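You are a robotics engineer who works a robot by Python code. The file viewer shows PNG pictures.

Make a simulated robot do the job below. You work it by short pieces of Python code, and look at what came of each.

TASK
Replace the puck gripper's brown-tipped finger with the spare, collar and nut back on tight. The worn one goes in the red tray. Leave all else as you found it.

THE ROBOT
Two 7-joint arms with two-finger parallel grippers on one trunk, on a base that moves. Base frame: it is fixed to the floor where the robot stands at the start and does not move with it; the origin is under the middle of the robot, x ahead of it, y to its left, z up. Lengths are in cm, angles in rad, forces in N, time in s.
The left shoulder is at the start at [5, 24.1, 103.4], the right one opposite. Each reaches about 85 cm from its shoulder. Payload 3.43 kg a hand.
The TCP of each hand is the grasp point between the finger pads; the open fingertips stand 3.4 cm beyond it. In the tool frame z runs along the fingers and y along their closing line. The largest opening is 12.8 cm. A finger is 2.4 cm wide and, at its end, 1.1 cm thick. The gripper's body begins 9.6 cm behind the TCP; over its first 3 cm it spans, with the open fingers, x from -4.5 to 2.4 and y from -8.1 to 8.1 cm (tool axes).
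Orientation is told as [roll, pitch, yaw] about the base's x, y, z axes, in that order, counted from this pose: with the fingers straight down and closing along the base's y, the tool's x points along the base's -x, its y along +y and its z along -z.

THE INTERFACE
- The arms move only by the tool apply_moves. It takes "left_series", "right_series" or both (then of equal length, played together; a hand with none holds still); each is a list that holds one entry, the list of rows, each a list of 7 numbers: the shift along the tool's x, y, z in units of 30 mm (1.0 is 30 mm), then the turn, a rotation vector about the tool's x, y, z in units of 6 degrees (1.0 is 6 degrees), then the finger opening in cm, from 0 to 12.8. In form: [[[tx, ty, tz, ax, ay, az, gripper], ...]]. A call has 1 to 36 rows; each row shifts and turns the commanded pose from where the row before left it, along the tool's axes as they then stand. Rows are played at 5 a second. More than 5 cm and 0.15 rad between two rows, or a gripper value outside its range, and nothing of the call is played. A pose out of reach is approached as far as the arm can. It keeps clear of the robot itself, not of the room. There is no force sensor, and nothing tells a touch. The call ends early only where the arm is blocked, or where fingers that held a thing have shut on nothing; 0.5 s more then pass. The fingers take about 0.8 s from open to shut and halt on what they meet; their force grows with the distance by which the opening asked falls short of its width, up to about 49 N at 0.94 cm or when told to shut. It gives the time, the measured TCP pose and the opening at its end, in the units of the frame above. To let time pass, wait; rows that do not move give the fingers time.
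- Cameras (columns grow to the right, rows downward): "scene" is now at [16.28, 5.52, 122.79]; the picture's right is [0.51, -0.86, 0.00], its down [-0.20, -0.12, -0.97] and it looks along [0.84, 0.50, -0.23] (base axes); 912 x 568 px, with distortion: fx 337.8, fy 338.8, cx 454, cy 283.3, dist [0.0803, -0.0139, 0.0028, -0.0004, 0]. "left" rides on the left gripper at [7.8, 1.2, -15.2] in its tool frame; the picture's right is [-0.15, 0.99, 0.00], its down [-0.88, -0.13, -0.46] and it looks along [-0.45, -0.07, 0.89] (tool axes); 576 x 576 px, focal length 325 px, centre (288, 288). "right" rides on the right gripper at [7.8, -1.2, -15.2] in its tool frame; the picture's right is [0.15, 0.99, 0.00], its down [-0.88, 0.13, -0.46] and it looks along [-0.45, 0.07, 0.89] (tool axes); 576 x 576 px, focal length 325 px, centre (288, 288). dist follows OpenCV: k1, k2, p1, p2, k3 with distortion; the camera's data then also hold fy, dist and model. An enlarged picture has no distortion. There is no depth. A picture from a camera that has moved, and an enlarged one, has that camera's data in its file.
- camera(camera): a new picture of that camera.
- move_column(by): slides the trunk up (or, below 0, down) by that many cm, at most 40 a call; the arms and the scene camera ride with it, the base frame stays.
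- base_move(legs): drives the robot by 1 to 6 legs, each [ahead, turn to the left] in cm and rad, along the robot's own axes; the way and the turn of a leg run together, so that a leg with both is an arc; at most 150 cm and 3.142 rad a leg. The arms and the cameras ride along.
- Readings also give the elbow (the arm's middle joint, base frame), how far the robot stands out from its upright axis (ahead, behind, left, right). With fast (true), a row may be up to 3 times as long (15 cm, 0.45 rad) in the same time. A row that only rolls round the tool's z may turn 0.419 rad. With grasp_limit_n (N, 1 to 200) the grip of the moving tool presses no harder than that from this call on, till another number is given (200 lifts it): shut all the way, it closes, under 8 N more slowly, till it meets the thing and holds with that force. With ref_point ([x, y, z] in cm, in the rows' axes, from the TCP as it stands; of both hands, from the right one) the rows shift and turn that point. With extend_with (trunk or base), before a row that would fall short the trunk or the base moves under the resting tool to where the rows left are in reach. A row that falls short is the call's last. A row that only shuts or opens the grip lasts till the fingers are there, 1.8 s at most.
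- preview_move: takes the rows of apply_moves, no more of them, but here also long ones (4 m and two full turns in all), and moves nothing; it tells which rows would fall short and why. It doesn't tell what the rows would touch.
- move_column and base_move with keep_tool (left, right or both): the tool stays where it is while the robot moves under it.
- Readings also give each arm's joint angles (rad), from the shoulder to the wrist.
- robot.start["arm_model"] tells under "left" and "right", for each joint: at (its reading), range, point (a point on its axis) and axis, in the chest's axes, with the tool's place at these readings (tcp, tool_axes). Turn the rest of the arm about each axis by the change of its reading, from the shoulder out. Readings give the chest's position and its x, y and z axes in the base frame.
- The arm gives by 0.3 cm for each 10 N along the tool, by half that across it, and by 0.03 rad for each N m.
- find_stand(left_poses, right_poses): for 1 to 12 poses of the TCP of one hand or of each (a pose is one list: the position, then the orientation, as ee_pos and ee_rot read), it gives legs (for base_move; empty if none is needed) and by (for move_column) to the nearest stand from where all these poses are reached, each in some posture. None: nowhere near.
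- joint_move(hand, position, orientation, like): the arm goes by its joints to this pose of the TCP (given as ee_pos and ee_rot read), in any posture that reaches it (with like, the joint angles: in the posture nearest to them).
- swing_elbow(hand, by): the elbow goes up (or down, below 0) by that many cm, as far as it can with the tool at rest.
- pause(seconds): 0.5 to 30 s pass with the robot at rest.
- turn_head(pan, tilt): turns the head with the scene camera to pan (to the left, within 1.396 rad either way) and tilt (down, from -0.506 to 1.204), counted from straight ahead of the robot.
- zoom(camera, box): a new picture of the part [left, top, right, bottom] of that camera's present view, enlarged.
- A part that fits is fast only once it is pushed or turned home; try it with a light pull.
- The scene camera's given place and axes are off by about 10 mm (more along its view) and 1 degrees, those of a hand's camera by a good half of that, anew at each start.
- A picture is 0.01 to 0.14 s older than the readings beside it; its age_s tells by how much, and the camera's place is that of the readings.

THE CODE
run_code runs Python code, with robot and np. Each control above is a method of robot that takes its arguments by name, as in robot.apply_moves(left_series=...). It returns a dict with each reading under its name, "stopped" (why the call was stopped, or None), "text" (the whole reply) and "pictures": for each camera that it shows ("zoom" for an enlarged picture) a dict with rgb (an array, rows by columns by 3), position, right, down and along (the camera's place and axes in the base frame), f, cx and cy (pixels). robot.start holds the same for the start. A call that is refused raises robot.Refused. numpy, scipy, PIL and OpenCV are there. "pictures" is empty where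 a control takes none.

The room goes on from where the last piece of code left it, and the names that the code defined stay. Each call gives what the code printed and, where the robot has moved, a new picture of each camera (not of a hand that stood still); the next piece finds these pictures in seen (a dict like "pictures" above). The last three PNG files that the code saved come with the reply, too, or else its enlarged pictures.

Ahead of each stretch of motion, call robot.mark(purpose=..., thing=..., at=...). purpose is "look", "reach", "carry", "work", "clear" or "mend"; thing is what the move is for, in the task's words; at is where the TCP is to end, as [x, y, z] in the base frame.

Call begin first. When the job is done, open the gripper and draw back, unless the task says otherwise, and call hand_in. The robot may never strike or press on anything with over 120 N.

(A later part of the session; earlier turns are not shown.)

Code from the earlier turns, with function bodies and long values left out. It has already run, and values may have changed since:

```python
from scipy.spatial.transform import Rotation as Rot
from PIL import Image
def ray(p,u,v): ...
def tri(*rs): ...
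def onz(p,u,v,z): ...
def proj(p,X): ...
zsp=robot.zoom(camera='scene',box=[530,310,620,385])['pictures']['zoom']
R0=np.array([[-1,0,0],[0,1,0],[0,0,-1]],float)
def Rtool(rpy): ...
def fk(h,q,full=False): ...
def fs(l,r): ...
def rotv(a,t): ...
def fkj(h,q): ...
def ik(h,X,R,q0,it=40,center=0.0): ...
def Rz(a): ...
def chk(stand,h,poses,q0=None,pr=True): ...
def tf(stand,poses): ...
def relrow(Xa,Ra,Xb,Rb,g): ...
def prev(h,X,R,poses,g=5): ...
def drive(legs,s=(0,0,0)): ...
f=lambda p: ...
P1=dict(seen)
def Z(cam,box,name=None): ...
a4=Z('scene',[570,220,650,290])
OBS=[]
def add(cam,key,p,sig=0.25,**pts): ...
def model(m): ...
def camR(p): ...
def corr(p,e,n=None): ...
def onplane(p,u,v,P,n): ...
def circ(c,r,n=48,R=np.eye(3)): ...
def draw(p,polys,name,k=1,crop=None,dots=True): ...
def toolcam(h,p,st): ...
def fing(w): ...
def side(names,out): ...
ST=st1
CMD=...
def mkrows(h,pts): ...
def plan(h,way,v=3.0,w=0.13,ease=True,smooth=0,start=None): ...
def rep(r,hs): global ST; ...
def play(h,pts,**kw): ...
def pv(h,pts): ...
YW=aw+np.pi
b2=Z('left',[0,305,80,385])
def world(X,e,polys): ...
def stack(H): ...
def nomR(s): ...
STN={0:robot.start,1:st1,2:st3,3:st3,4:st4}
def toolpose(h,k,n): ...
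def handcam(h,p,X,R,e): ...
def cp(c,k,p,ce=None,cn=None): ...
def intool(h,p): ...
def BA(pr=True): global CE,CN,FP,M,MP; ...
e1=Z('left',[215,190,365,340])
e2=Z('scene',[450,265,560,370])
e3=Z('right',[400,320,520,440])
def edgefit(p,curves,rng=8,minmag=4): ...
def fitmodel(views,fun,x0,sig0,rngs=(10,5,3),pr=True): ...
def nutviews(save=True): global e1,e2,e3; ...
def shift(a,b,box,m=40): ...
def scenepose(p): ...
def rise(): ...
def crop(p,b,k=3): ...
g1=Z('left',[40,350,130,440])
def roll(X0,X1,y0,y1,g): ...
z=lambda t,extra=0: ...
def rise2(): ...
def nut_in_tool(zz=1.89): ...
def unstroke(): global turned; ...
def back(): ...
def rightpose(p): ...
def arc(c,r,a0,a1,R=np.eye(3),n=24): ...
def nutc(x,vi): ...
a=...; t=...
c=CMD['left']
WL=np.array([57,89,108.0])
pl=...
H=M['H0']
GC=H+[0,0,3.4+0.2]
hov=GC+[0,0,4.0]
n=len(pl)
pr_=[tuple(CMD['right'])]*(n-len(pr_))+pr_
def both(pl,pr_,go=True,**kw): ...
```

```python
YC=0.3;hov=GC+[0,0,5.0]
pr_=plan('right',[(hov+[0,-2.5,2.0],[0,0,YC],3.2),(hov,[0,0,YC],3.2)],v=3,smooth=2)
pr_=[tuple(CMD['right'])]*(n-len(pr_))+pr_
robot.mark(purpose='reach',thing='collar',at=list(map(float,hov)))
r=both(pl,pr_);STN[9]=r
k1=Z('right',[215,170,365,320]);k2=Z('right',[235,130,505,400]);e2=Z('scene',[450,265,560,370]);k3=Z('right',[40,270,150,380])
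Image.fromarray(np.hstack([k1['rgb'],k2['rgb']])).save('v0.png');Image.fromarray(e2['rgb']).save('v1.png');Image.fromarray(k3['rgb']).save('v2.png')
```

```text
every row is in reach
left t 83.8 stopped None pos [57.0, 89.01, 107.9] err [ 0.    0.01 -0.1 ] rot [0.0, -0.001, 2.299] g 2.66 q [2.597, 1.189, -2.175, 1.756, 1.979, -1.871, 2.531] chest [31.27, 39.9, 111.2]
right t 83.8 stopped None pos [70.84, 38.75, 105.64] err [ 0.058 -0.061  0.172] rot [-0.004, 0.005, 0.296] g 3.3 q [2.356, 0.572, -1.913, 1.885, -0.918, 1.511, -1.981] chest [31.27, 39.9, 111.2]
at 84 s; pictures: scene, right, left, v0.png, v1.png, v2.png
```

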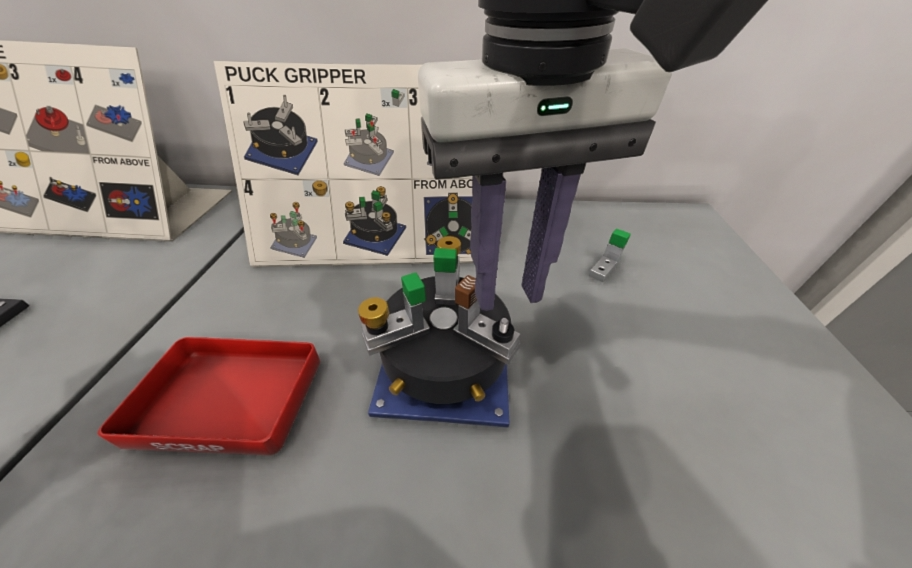

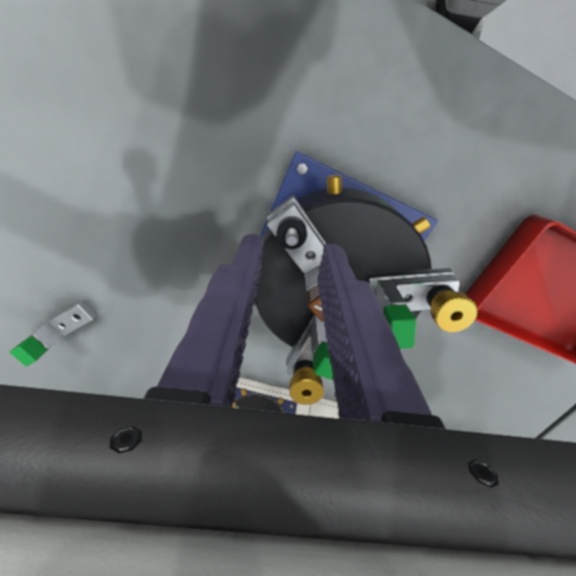

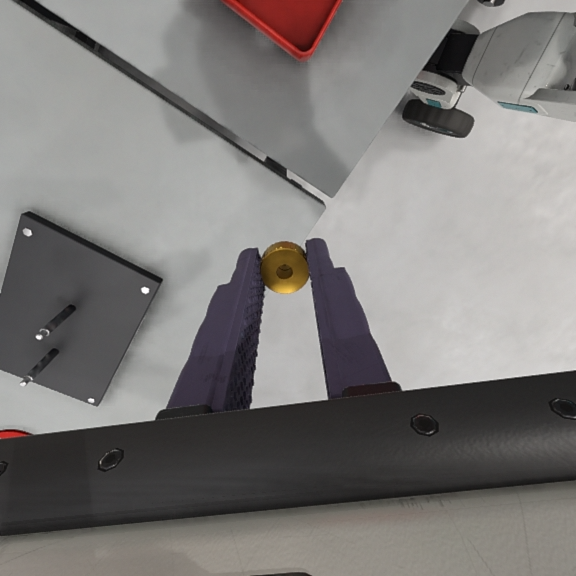

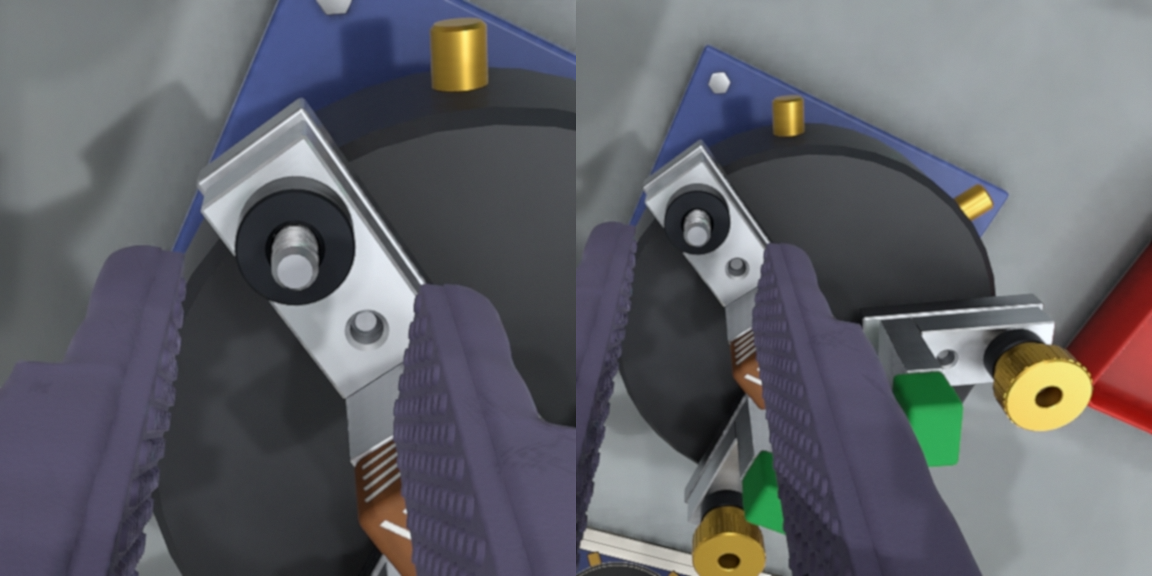

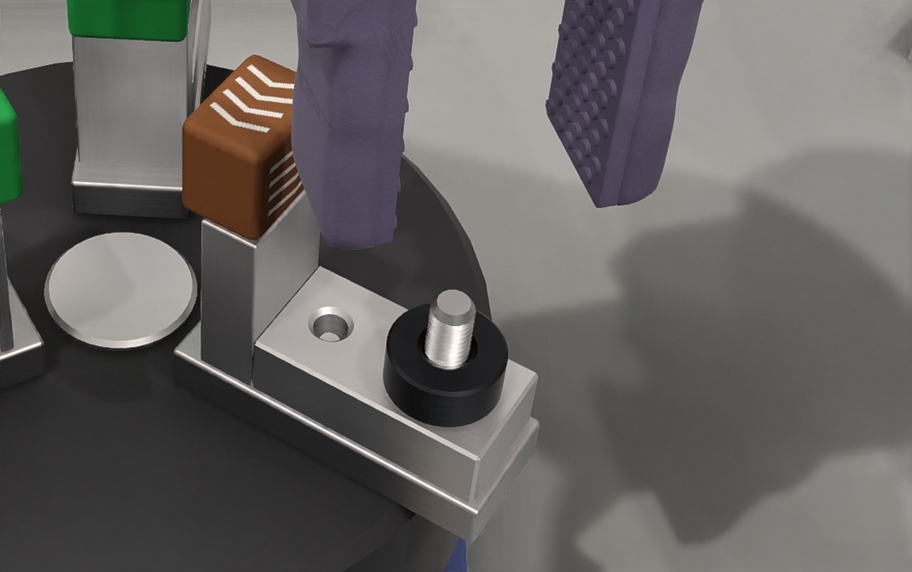

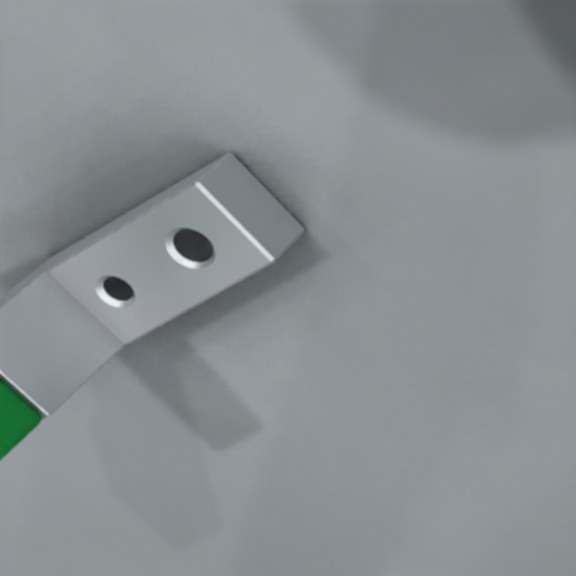

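```python
add('right',9,k1,T0=(294.5,271.5),D0=(367,329));add('right',9,k1,sig=.5,**{'right+-':(184,252),'right++':(424,285),'right-+':(395,418)})
add('right',9,k2,BFR=(719.5-576,83),N1=(1049.5-576,396),N2=(729-576,560.5));add('right',9,k3,SH=(190.5,248),SD=(115.5,291))
add('scene',9,e2,T0=(453,303.5),D0=(331,324),C=(121,288));add('scene',9,e2,sig=.5,**{'right+-':(597,207),'right--':(547,110),'right++':(394,241)})
e2stud=e2
BA();X,R=toolpose('right',9,CN[('right',9)]);print(X,CMD['right'],M['H0'],R.T@(M['H0']-X),Rot.from_matrix(R@R0.T).as_euler('xyz'))
```

```text
cost 99.66887217447807 103
[74.468 45.226  0.005  7.396 99.879  5.003 96.878 94.704  6.808 87.153 93.734 21.326 87.317  2.514]
[0.019 0.019 0.001 0.011 0.031 0.009 0.033 0.041 0.01  0.042 0.074 0.052 0.078 0.009]
{'scene': array([ 1.216, -0.103,  1.884, -0.   , -0.002,  0.003]), 'left': array([ 0.084,  0.002,  0.73 , -0.005,  0.001,  0.012]), 'right': array([ 0.121,  0.112,  1.394, -0.007, -0.014,  0.01 ])} [ 1.16   0.098 -0.003  2.224]
[('right', 9, 'right-+', array([-0.3,  3.2]))]
[ 70.872  38.814 105.604] [array([ 70.782,  38.811, 105.468]), array([0. , 0. , 0.3]), 3.2] [70.801 38.803 96.878] [0.018 0.06  8.725] [-0.006  0.006  0.296]
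at 84 s; pictures: none, as the robot has not moved
```

```python
OBS[:]=[o for o in OBS if not(o[1]==9 and o[3]=='right-+')]
GC=np.array([70.72,38.80,100.4])
robot.mark(purpose='reach',thing='collar',at=list(map(float,GC)))
r=play('right',plan('right',[(GC,[0,0,YC],3.2)],v=1.5));STN[10]=r
def rviews(save=True):
    global k1,k2,e2
    k1=Z('right',[215,190,365,340]);k2=Z('right',[235,130,545,440]);e2=Z('scene',[450,265,560,370])
    if save: Image.fromarray(np.hstack([k1['rgb'],k2['rgb']])).save('v0.png');Image.fromarray(e2['rgb']).save('v1.png')
rviews()
```

```text
right t 85.2 stopped None pos [70.77, 38.7, 100.42] err [ 0.05 -0.1   0.02] rot [-0.003, 0.002, 0.298] g 3.3 q [2.297, 0.579, -1.977, 1.976, -1.004, 1.393, -1.939] chest [31.44, 40.07, 111.16]
at 85 s; pictures: scene, right, v0.png, v1.png
```

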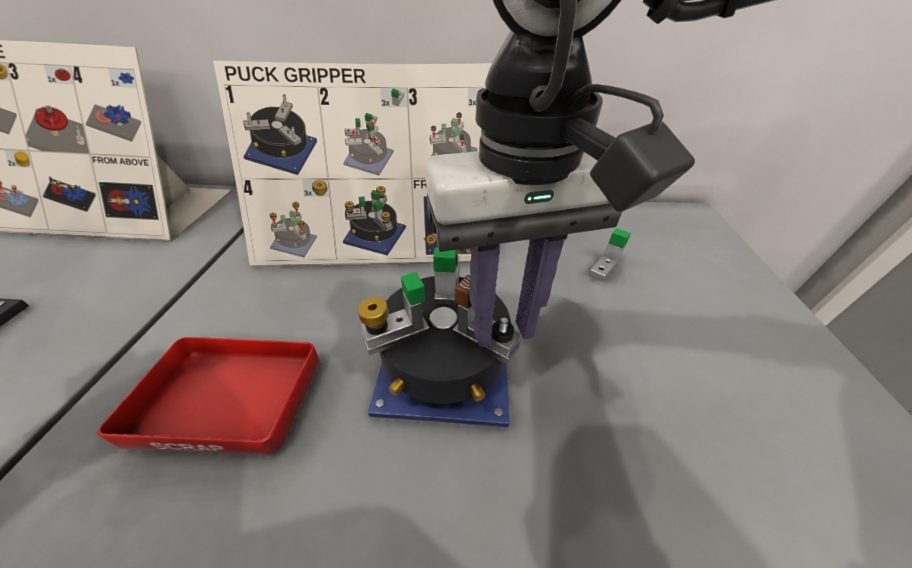

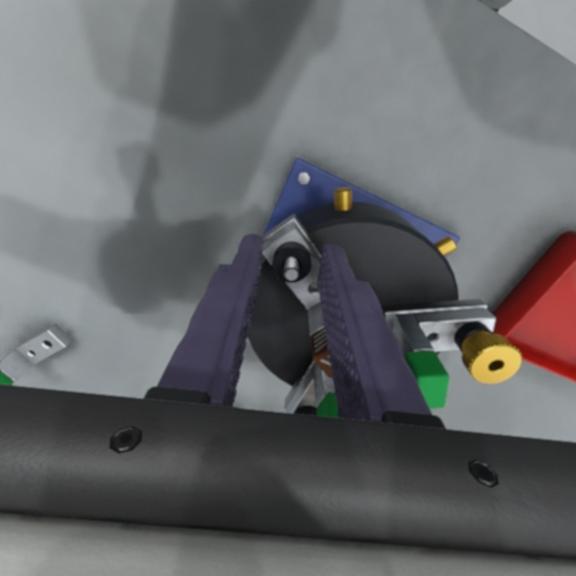

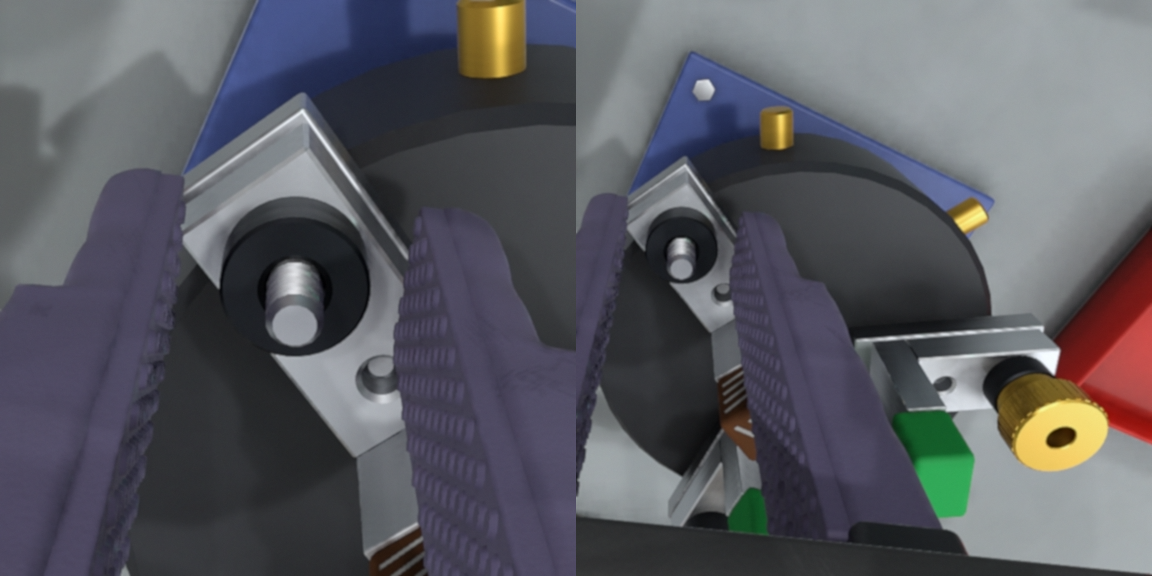

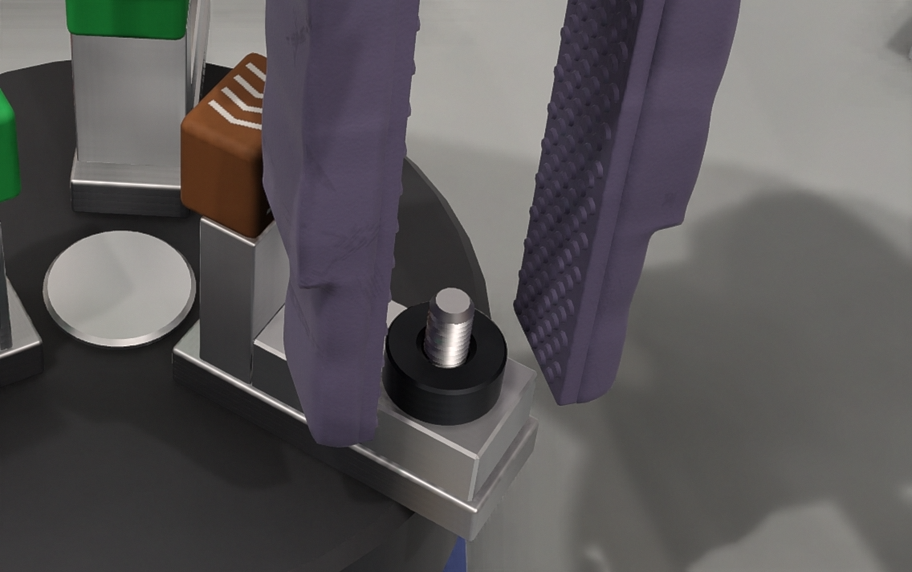

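```python
add('right',10,k1,T0=(294.5,325));add('right',10,k2,BFR=(704-576,90),N1=(1061.5-576,436.5))
add('scene',10,e2,T0=(451.5,301.5),C=(119.5,286.5));add('scene',10,e2,sig=.5,**{'right+-':(558,406),'right--':(514,306),'right++':(375,438)})
BA(False);X,R=toolpose('right',10,CN[('right',10)]);off=R.T@(M['H0']-X);print(X,M['H0'],off)
if np.abs(off[:2]).max()<0.08 and 3.42<off[2]<3.7:
    r=play('right',[(GC,np.array([0,0,YC]),0.0)]);rviews();COL0=(k1,k2,e2)
```

```text
[ 70.786  38.743 100.46 ] [70.804 38.796 96.858] [-0.043  0.056  3.603]
right t 85.9 stopped None pos [70.77, 38.68, 100.44] err [ 0.05 -0.12  0.04] rot [0.005, 0.001, 0.299] g 2.02 q [2.297, 0.588, -1.976, 1.979, -1.005, 1.388, -1.941] chest [31.43, 40.07, 111.16]
at 86 s; pictures: scene, right, v0.png, v1.png
```

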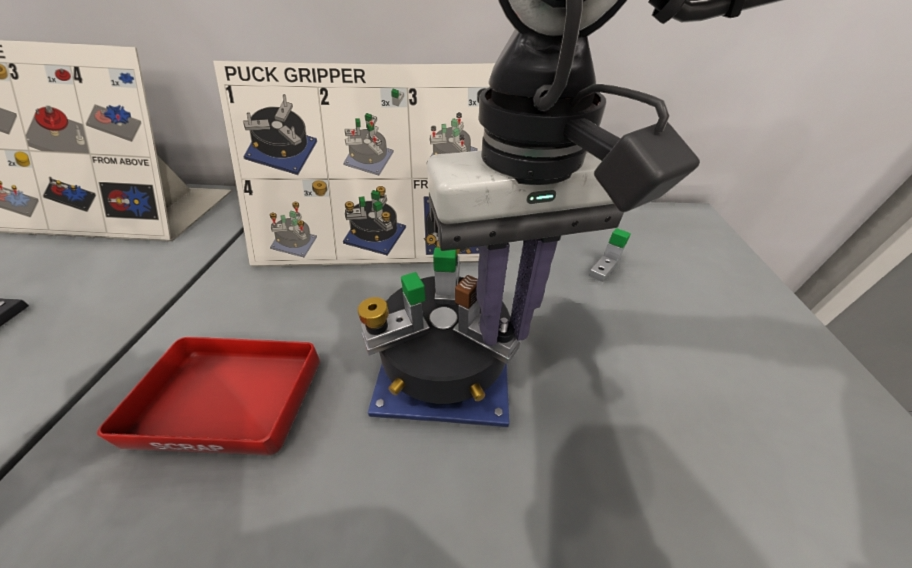

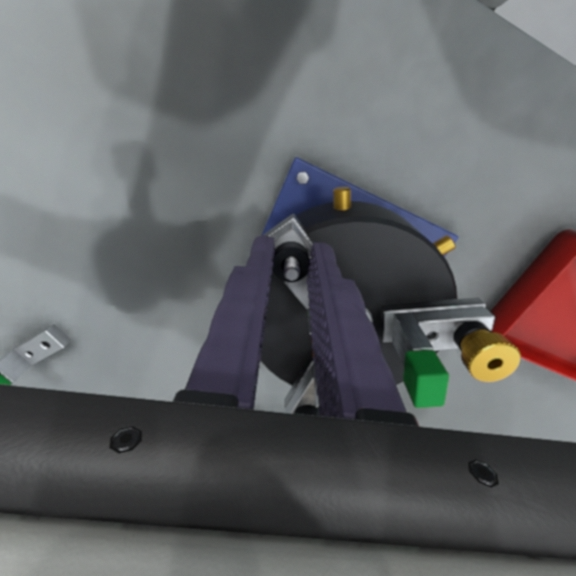

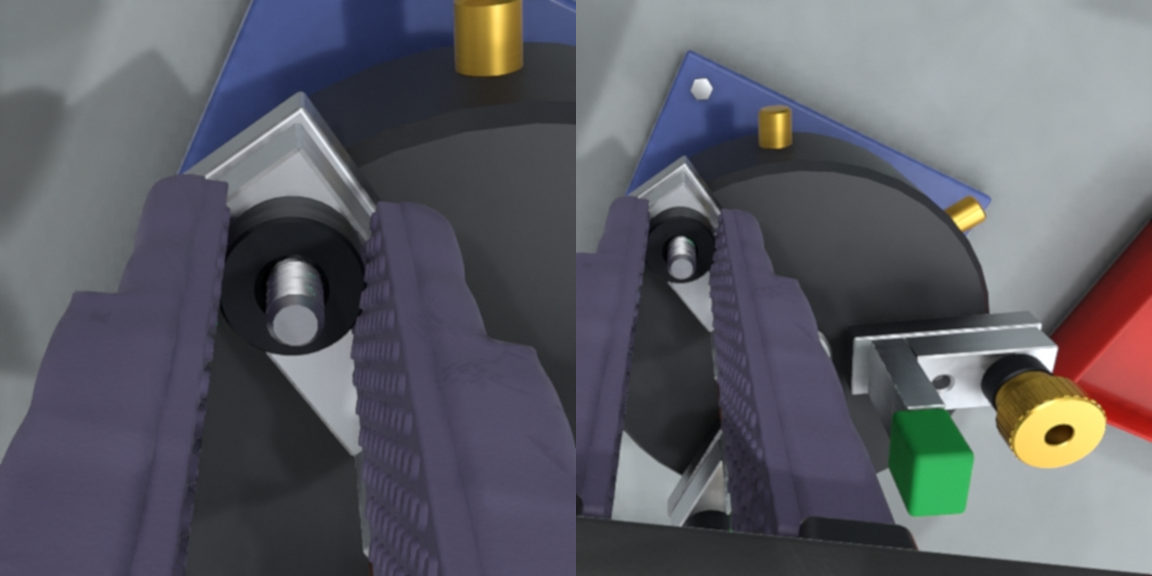

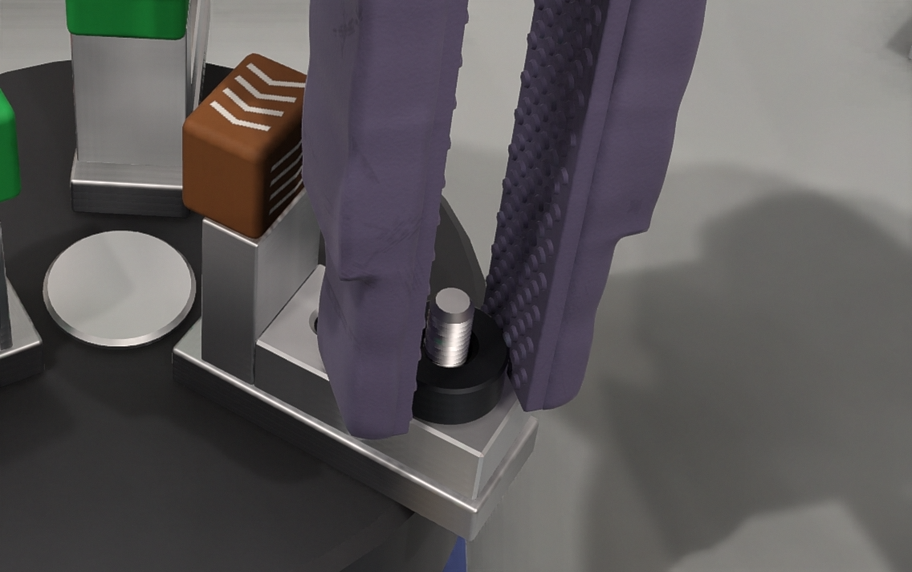

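```python
def collar_slip(): return shift(COL0[0],k1,(222,330,368,365),m=40)
robot.mark(purpose='carry',thing='collar',at=list(map(float,GC+[0,.05,2.7])))
r=play('right',plan('right',[(GC+[0,.05,0.1],[0,0,YC],0),(GC+[0,.05,0.7],[0,0,YC],0)],v=0.2));rviews();print(collar_slip())
```

```text
right t 87.1 stopped None pos [70.72, 38.78, 101.25] err [ 0.   -0.07  0.15] rot [0.005, 0.001, 0.299] g 2.02 q [2.304, 0.586, -1.963, 1.969, -0.991, 1.403, -1.944] chest [31.44, 40.07, 111.16]
(array([ 1.223, -0.658], dtype=float32), 0.76)
at 87 s; pictures: scene, right, v0.png, v1.png
```

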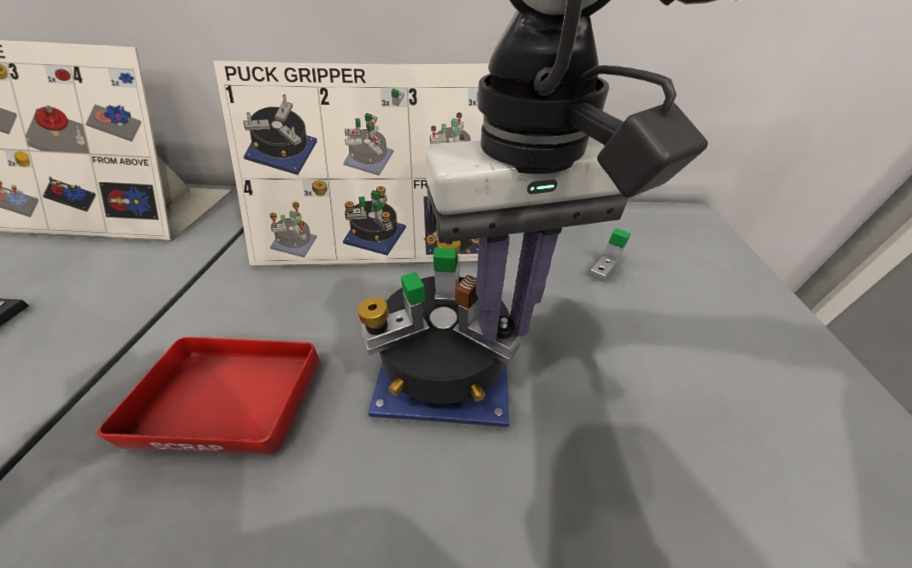

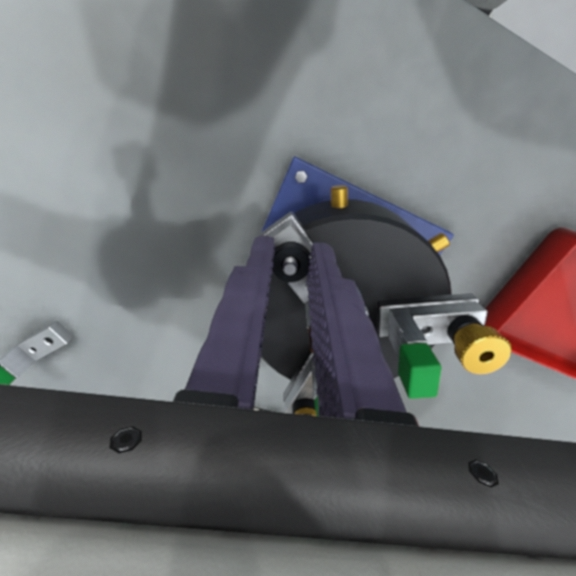

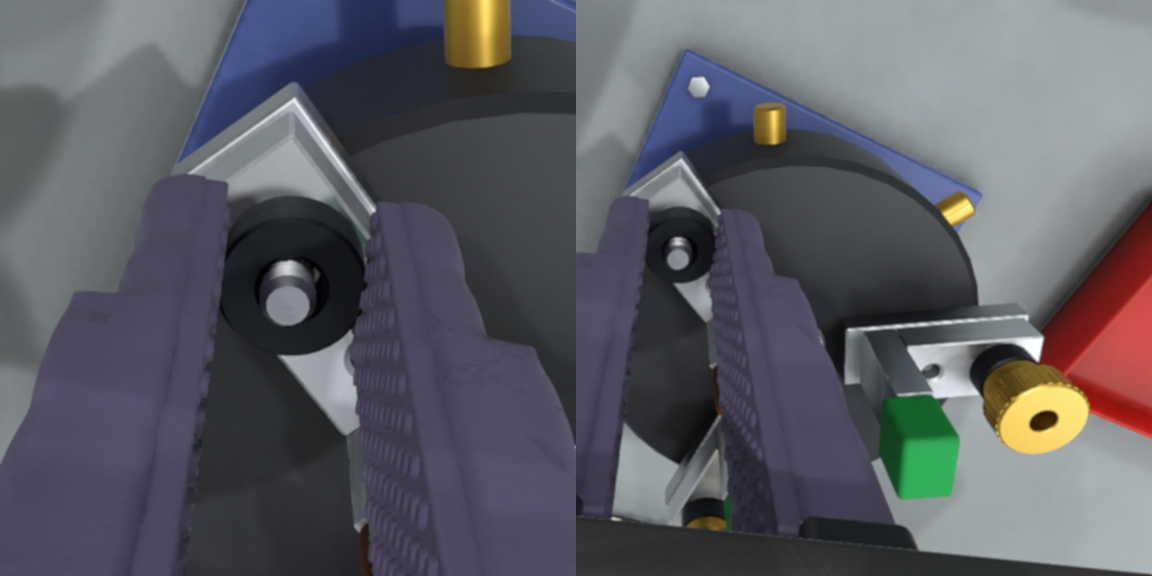

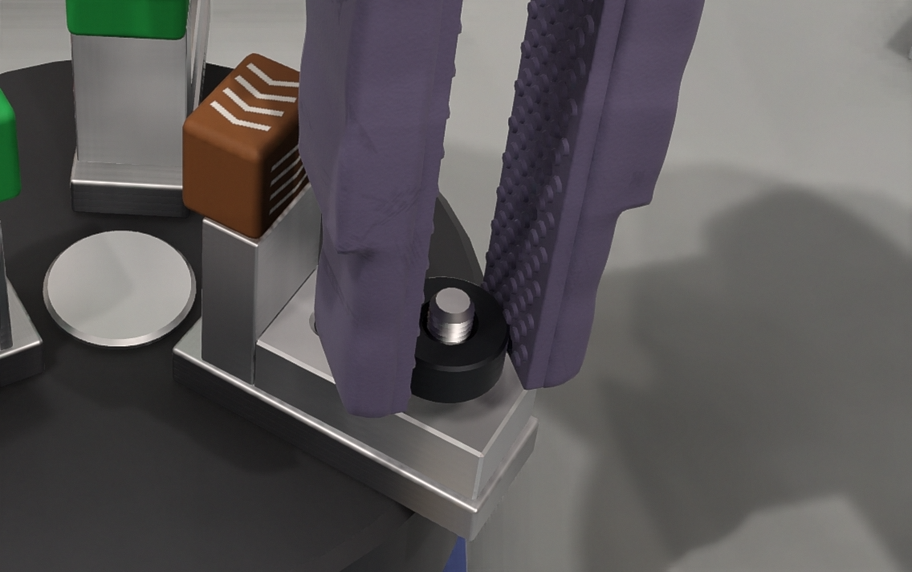

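```python
r=play('right',plan('right',[(GC+[0,.01,1.0],[0,0,YC],0),(GC+[0,.01,2.6],[0,0,YC],0)],v=0.4));rviews();COL1=(k1,k2,e2,CMD['right'][0].copy());print(collar_slip())
A=cp('scene',1,a4);B=cp('left',3,b2);C=cp('left',7,g1);D=cp('right',9,k3);E=cp('scene',0,zsp)
print(tri(ray(A,288,457),ray(B,1050-576,143),ray(C,540,130),ray(D,305,229),ray(E,297,411)))
print(tri(ray(A,400,507),ray(B,947-576,78),ray(C,431,60),ray(D,231,152),ray(E,350,442)))
print(tri(ray(A,306,406),ray(B,1013-576,178),ray(C,506,181),ray(D,273,260),ray(E,300,369)),M['SH'])
```

```text
right t 88.6 stopped None pos [70.82, 38.64, 103.26] err [ 0.1  -0.17  0.26] rot [0.003, 0.003, 0.299] g 2.02 q [2.325, 0.588, -1.936, 1.939, -0.96, 1.45, -1.96] chest [31.43, 40.07, 111.16]
(array([ 8.048, -6.078], dtype=float32), 0.51)
(array([93.354, 23.051, 85.888]), [0.0, 0.03, 0.01, 0.0, 0.02])
(array([91.962, 21.147, 85.921]), [0.01, 0.01, 0.02, 0.02, 0.03])
(array([93.34 , 23.057, 87.265]), [0.01, 0.02, 0.01, 0.01, 0.0]) [93.754 21.309 87.296]
at 89 s; pictures: scene, right, v0.png, v1.png
```

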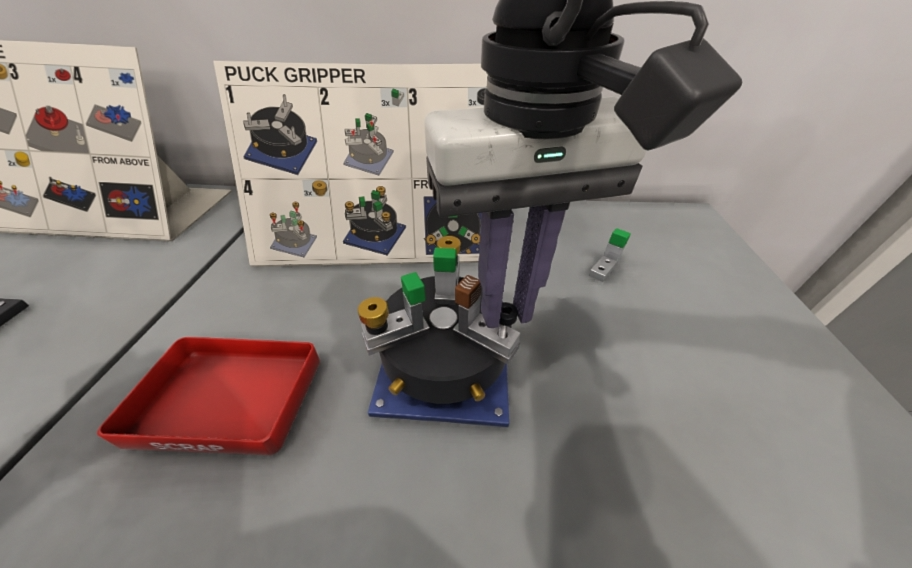

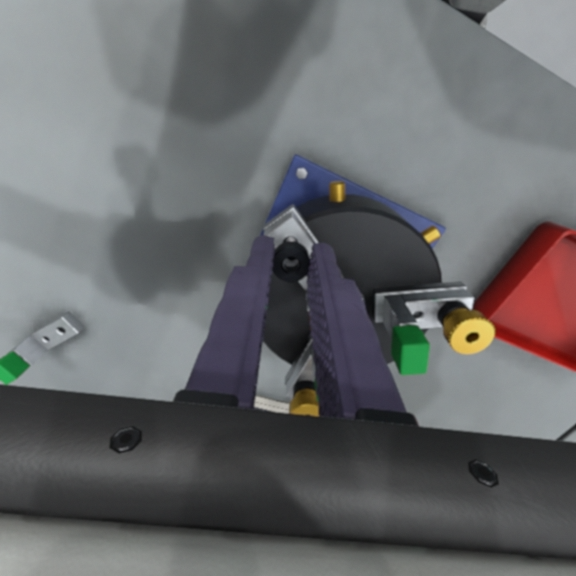

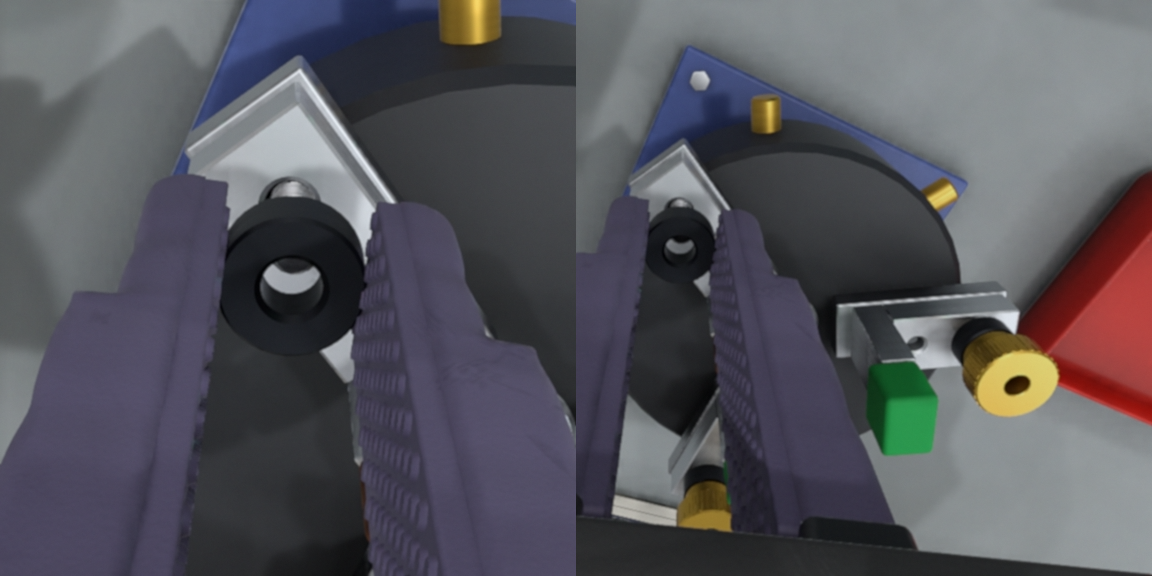

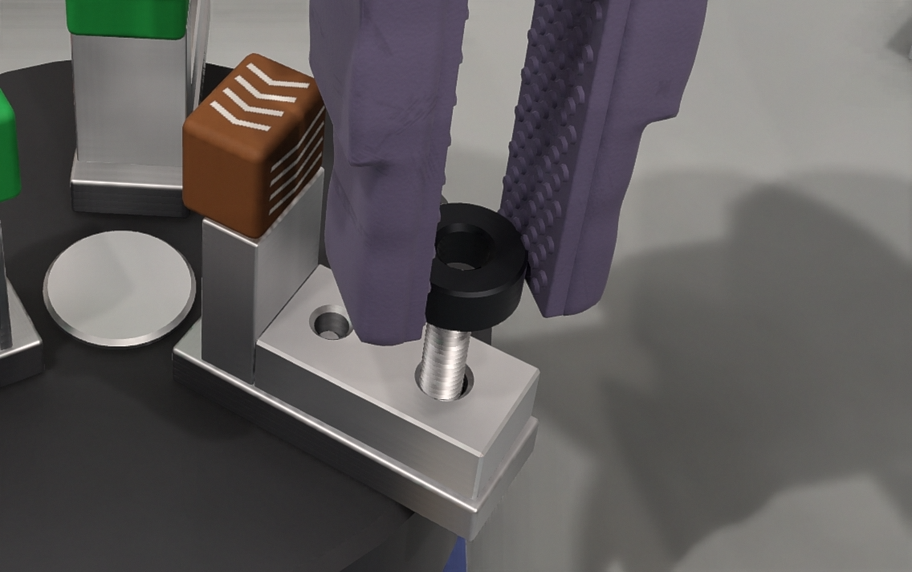

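```python
ZT=85.9;PC=np.array([75,25,89.42]);c=CMD['right']
pts=plan('right',[(c[0]+[0.2,-1,1.2],[0,0,YC],0),([73.5,29.5,103],[0,0,YC],0),(PC+[0,0,6],[0,0,YC],0),(PC+[0,0,0.8],[0,0,YC],0)],v=2.5,smooth=2)
pts+=[(PC+[0,0,d],np.array([0,0,YC]),0.0) for d in (0.35,0.12,0)]
print(np.array([p[0] for p in pts]))
if pv('right',pts):
    robot.mark(purpose='carry',thing='collar',at=list(map(float,PC)))
    r=play('right',pts);STN[11]=r
    k1=Z('right',[215,190,365,340]);u,v=proj(cp('scene',10,P1['scene']),[75,25,87]);m1=Z('scene',[u-40,v-35,u+40,v+35]);e2=Z('scene',[450,265,560,370])
    Image.fromarray(k1['rgb']).save('v0.png');draw(scenepose(m1),[circ(np.array([75.05,24.95,ZT]),1.1),circ(np.array([75.05,24.95,ZT+1]),1.1)],'v1.png')
```

```text
[[ 71.069  37.489 103.556]
 [ 71.59   35.693 103.736]
 [ 72.255  33.517 103.529]
 [ 72.931  31.347 102.987]
 [ 73.522  29.479 101.93 ]
 [ 74.009  27.981 100.279]
 [ 74.418  26.746  98.267]
 [ 74.739  25.782  96.108]
 [ 74.926  25.223  93.904]
 [ 74.99   25.029  91.896]
 [ 75.     25.     90.22 ]
 [ 75.     25.     89.77 ]
 [ 75.     25.     89.54 ]
 [ 75.     25.     89.42 ]]
14 every row is in reach
right t 91.6 stopped None pos [75.1, 24.9, 89.59] err [ 0.1  -0.1   0.17] rot [-0.002, 0.004, 0.298] g 2.02 q [2.115, 1.056, -2.142, 2.136, -1.395, 1.365, -2.169] chest [31.24, 40.0, 111.33]
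at 92 s; pictures: scene, right, v0.png, v1.png
```

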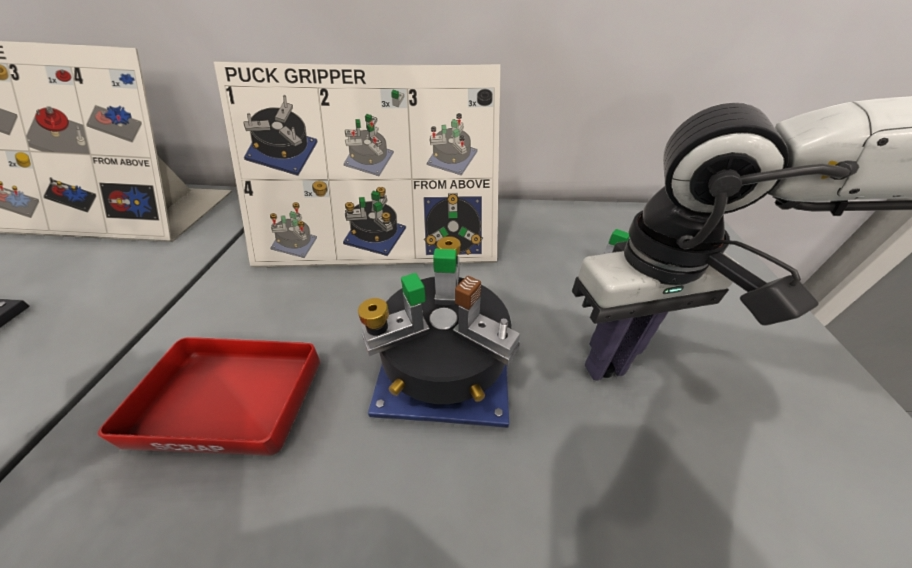

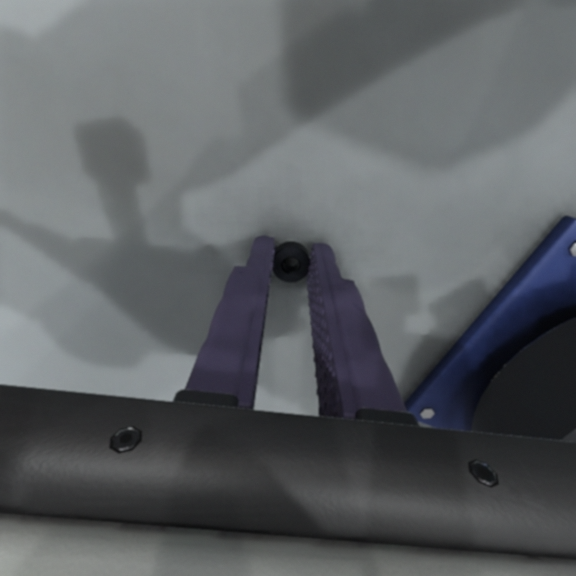

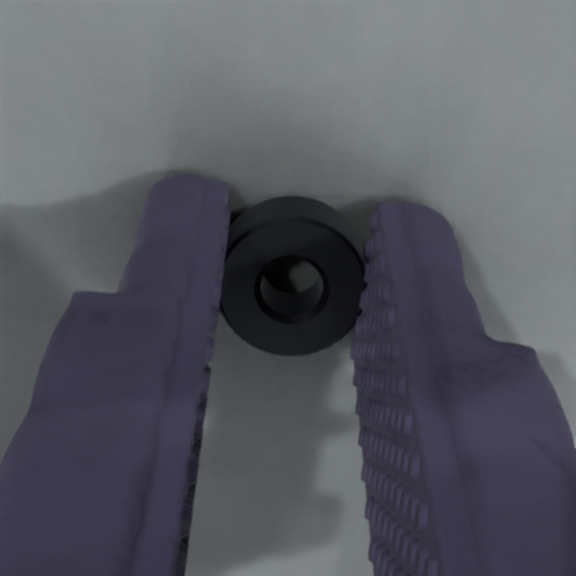

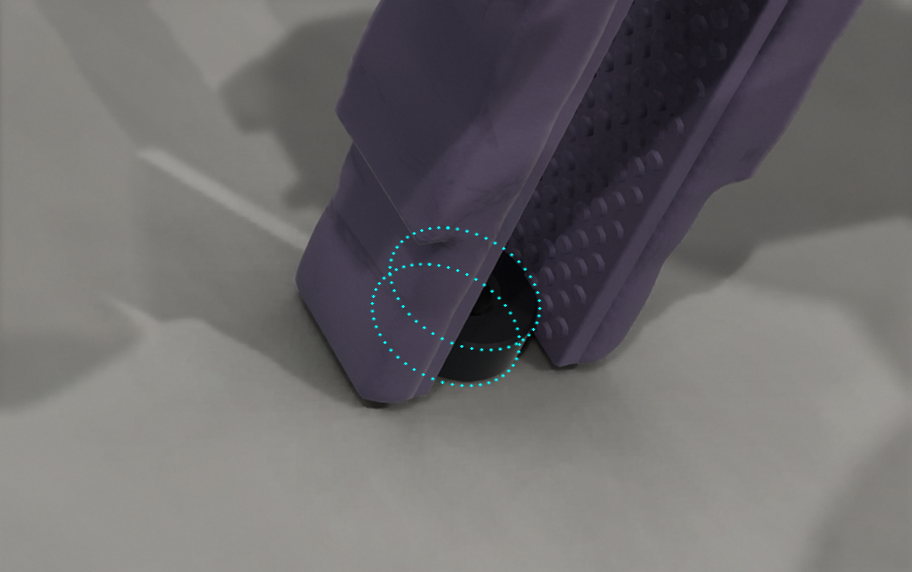

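```python
aw=MP[2]-2*np.pi/3;UW=np.array([np.cos(aw),np.sin(aw),0]);YW=aw+np.pi+0.002
GF=M['H0']-3.5*UW+[0,0,2.5];OFF=np.array([0.07,-0.06,0.1]);GFc=GF-OFF;print(GF,YW)
c=CMD['right']
robot.mark(purpose='clear',thing='collar',at=list(map(float,PC)))
r=play('right',[(c[0],c[1],3.4)]);COLT=Z('right',[215,190,365,340])
hov=GFc+[0,0,6.8]
pts=plan('right',[(PC+[0,0,6],[0,0,YC],3.6),([73.5,29,104],[0,0,0.6],3.8),(hov+[-0.3,-2,1.5],[0,0,YW],3.8),(hov,[0,0,YW],3.8)],v=3,smooth=2)
print(np.array([p[0] for p in pts]))
if pv('right',pts):
    robot.mark(purpose='reach',thing='brown-tipped finger',at=list(map(float,hov)))
    r=play('right',pts);STN[12]=r
    def fviews(save=True):
        global k1,k2,e2
        k1=Z('right',[220,140,380,300]);k2=Z('right',[130,90,460,420]);e2=Z('scene',[450,265,560,370])
        if save: Image.fromarray(np.hstack([k1['rgb'],k2['rgb']])).save('v0.png');Image.fromarray(e2['rgb']).save('v1.png')
    fviews()
```

```text
[72.538 41.836 99.358] 1.0544922218405486
right t 92.2 stopped None pos [75.07, 24.88, 89.5] err [ 0.07 -0.12  0.08] rot [-0.002, 0.004, 0.298] g 3.42 q [2.112, 1.056, -2.143, 2.136, -1.396, 1.363, -2.168] chest [31.25, 40.0, 111.32]
[[ 74.986  25.037  91.449]
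 [ 74.902  25.261  93.893]
 [ 74.674  25.869  96.612]
 [ 74.302  26.89   99.3  ]
 [ 73.868  28.279 101.749]
 [ 73.454  30.146 103.701]
 [ 73.081  32.551 105.053]
 [ 72.748  35.267 105.991]
 [ 72.499  37.926 106.558]
 [ 72.41   40.16  106.559]
 [ 72.468  41.896 106.058]]
11 every row is in reach
right t 94.9 stopped None pos [72.56, 41.91, 106.07] err [0.092 0.014 0.012] rot [0.003, 0.005, 1.057] g 3.74 q [2.217, 0.496, -1.775, 1.749, -0.991, 1.599, -2.712] chest [31.37, 40.07, 111.27]
at 95 s; pictures: scene, right, v0.png, v1.png
```

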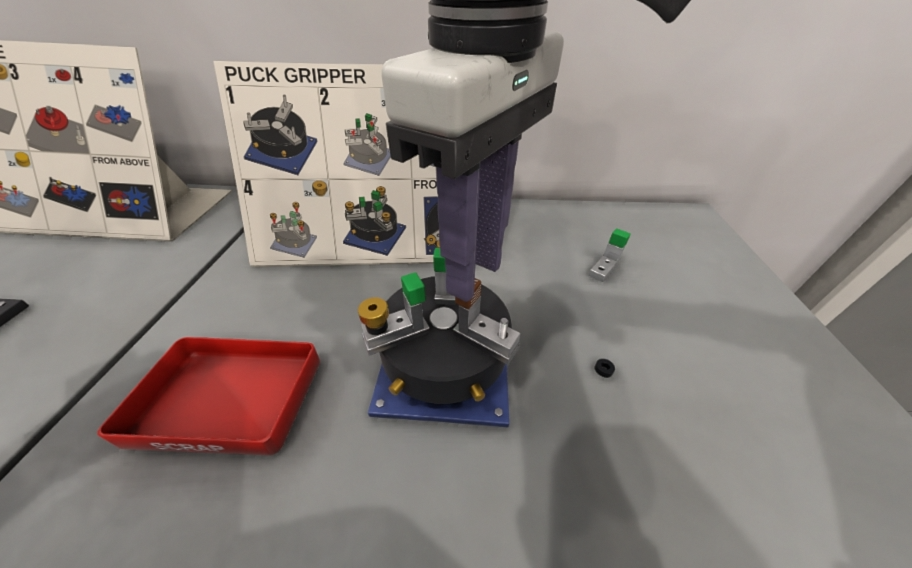

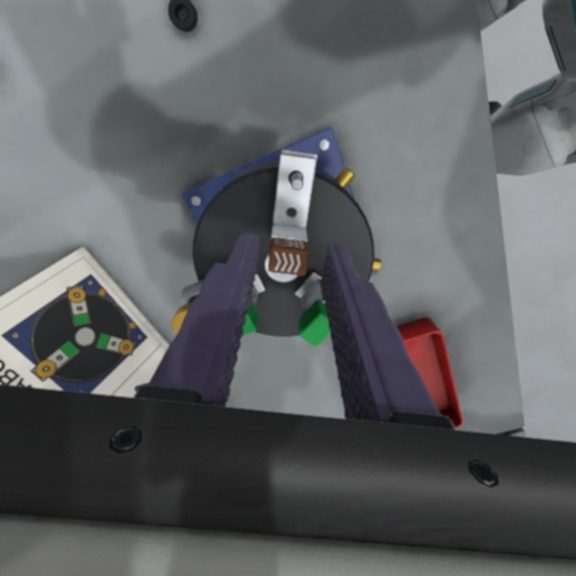

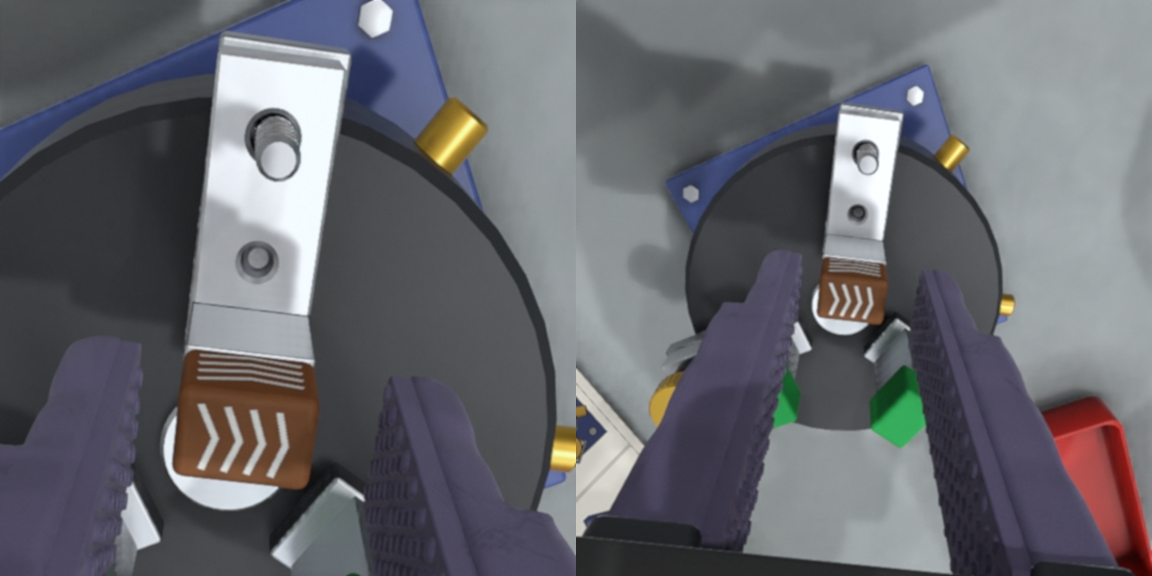

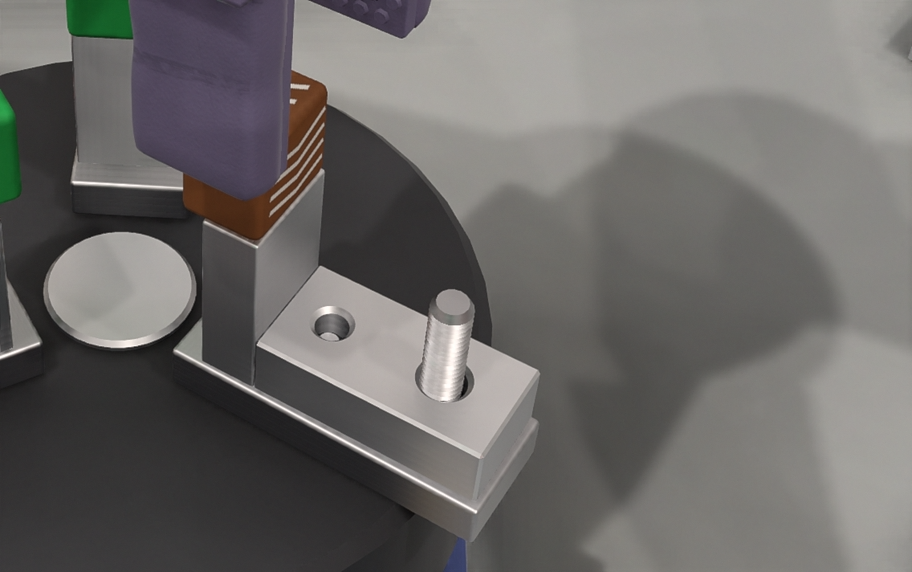

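```python
add('right',12,k1,T0=(278,161.5),BFR=(375.5,18));add('right',12,k2,BBR=(691-576,194))
BA(False);X,R=toolpose('right',12,CN[('right',12)]);print(X,X-CMD['right'][0],R.T@(M['H0']-X),R.T@(M['D0']-X),Rot.from_matrix(R@R0.T).as_euler('xyz'))
d=(GF-X);d[2]=0;print(d)
if np.abs(d).max()<0.2:
    GFc=GFc+d
    robot.mark(purpose='reach',thing='brown-tipped finger',at=list(map(float,GFc)))
    r=play('right',plan('right',[(GFc+[0,0,5],[0,0,YW],3.8),(GFc,[0,0,YW],3.4)],v=1.8));STN[13]=r;fviews()
```

```text
[ 72.527  41.936 106.057] [ 0.059  0.039 -0.   ] [ 3.515 -0.091  9.22 ] [ 1.12  -0.1    9.205] [0.004 0.006 1.057]
[ 0.011 -0.099  0.   ]
right t 96.3 stopped None pos [72.59, 41.74, 99.45] err [ 0.111 -0.057  0.192] rot [-0.004, 0.0, 1.054] g 3.45 q [2.126, 0.518, -1.85, 1.871, -1.112, 1.454, -2.653] chest [31.32, 40.03, 111.41]
at 96 s; pictures: scene, right, v0.png, v1.png
```

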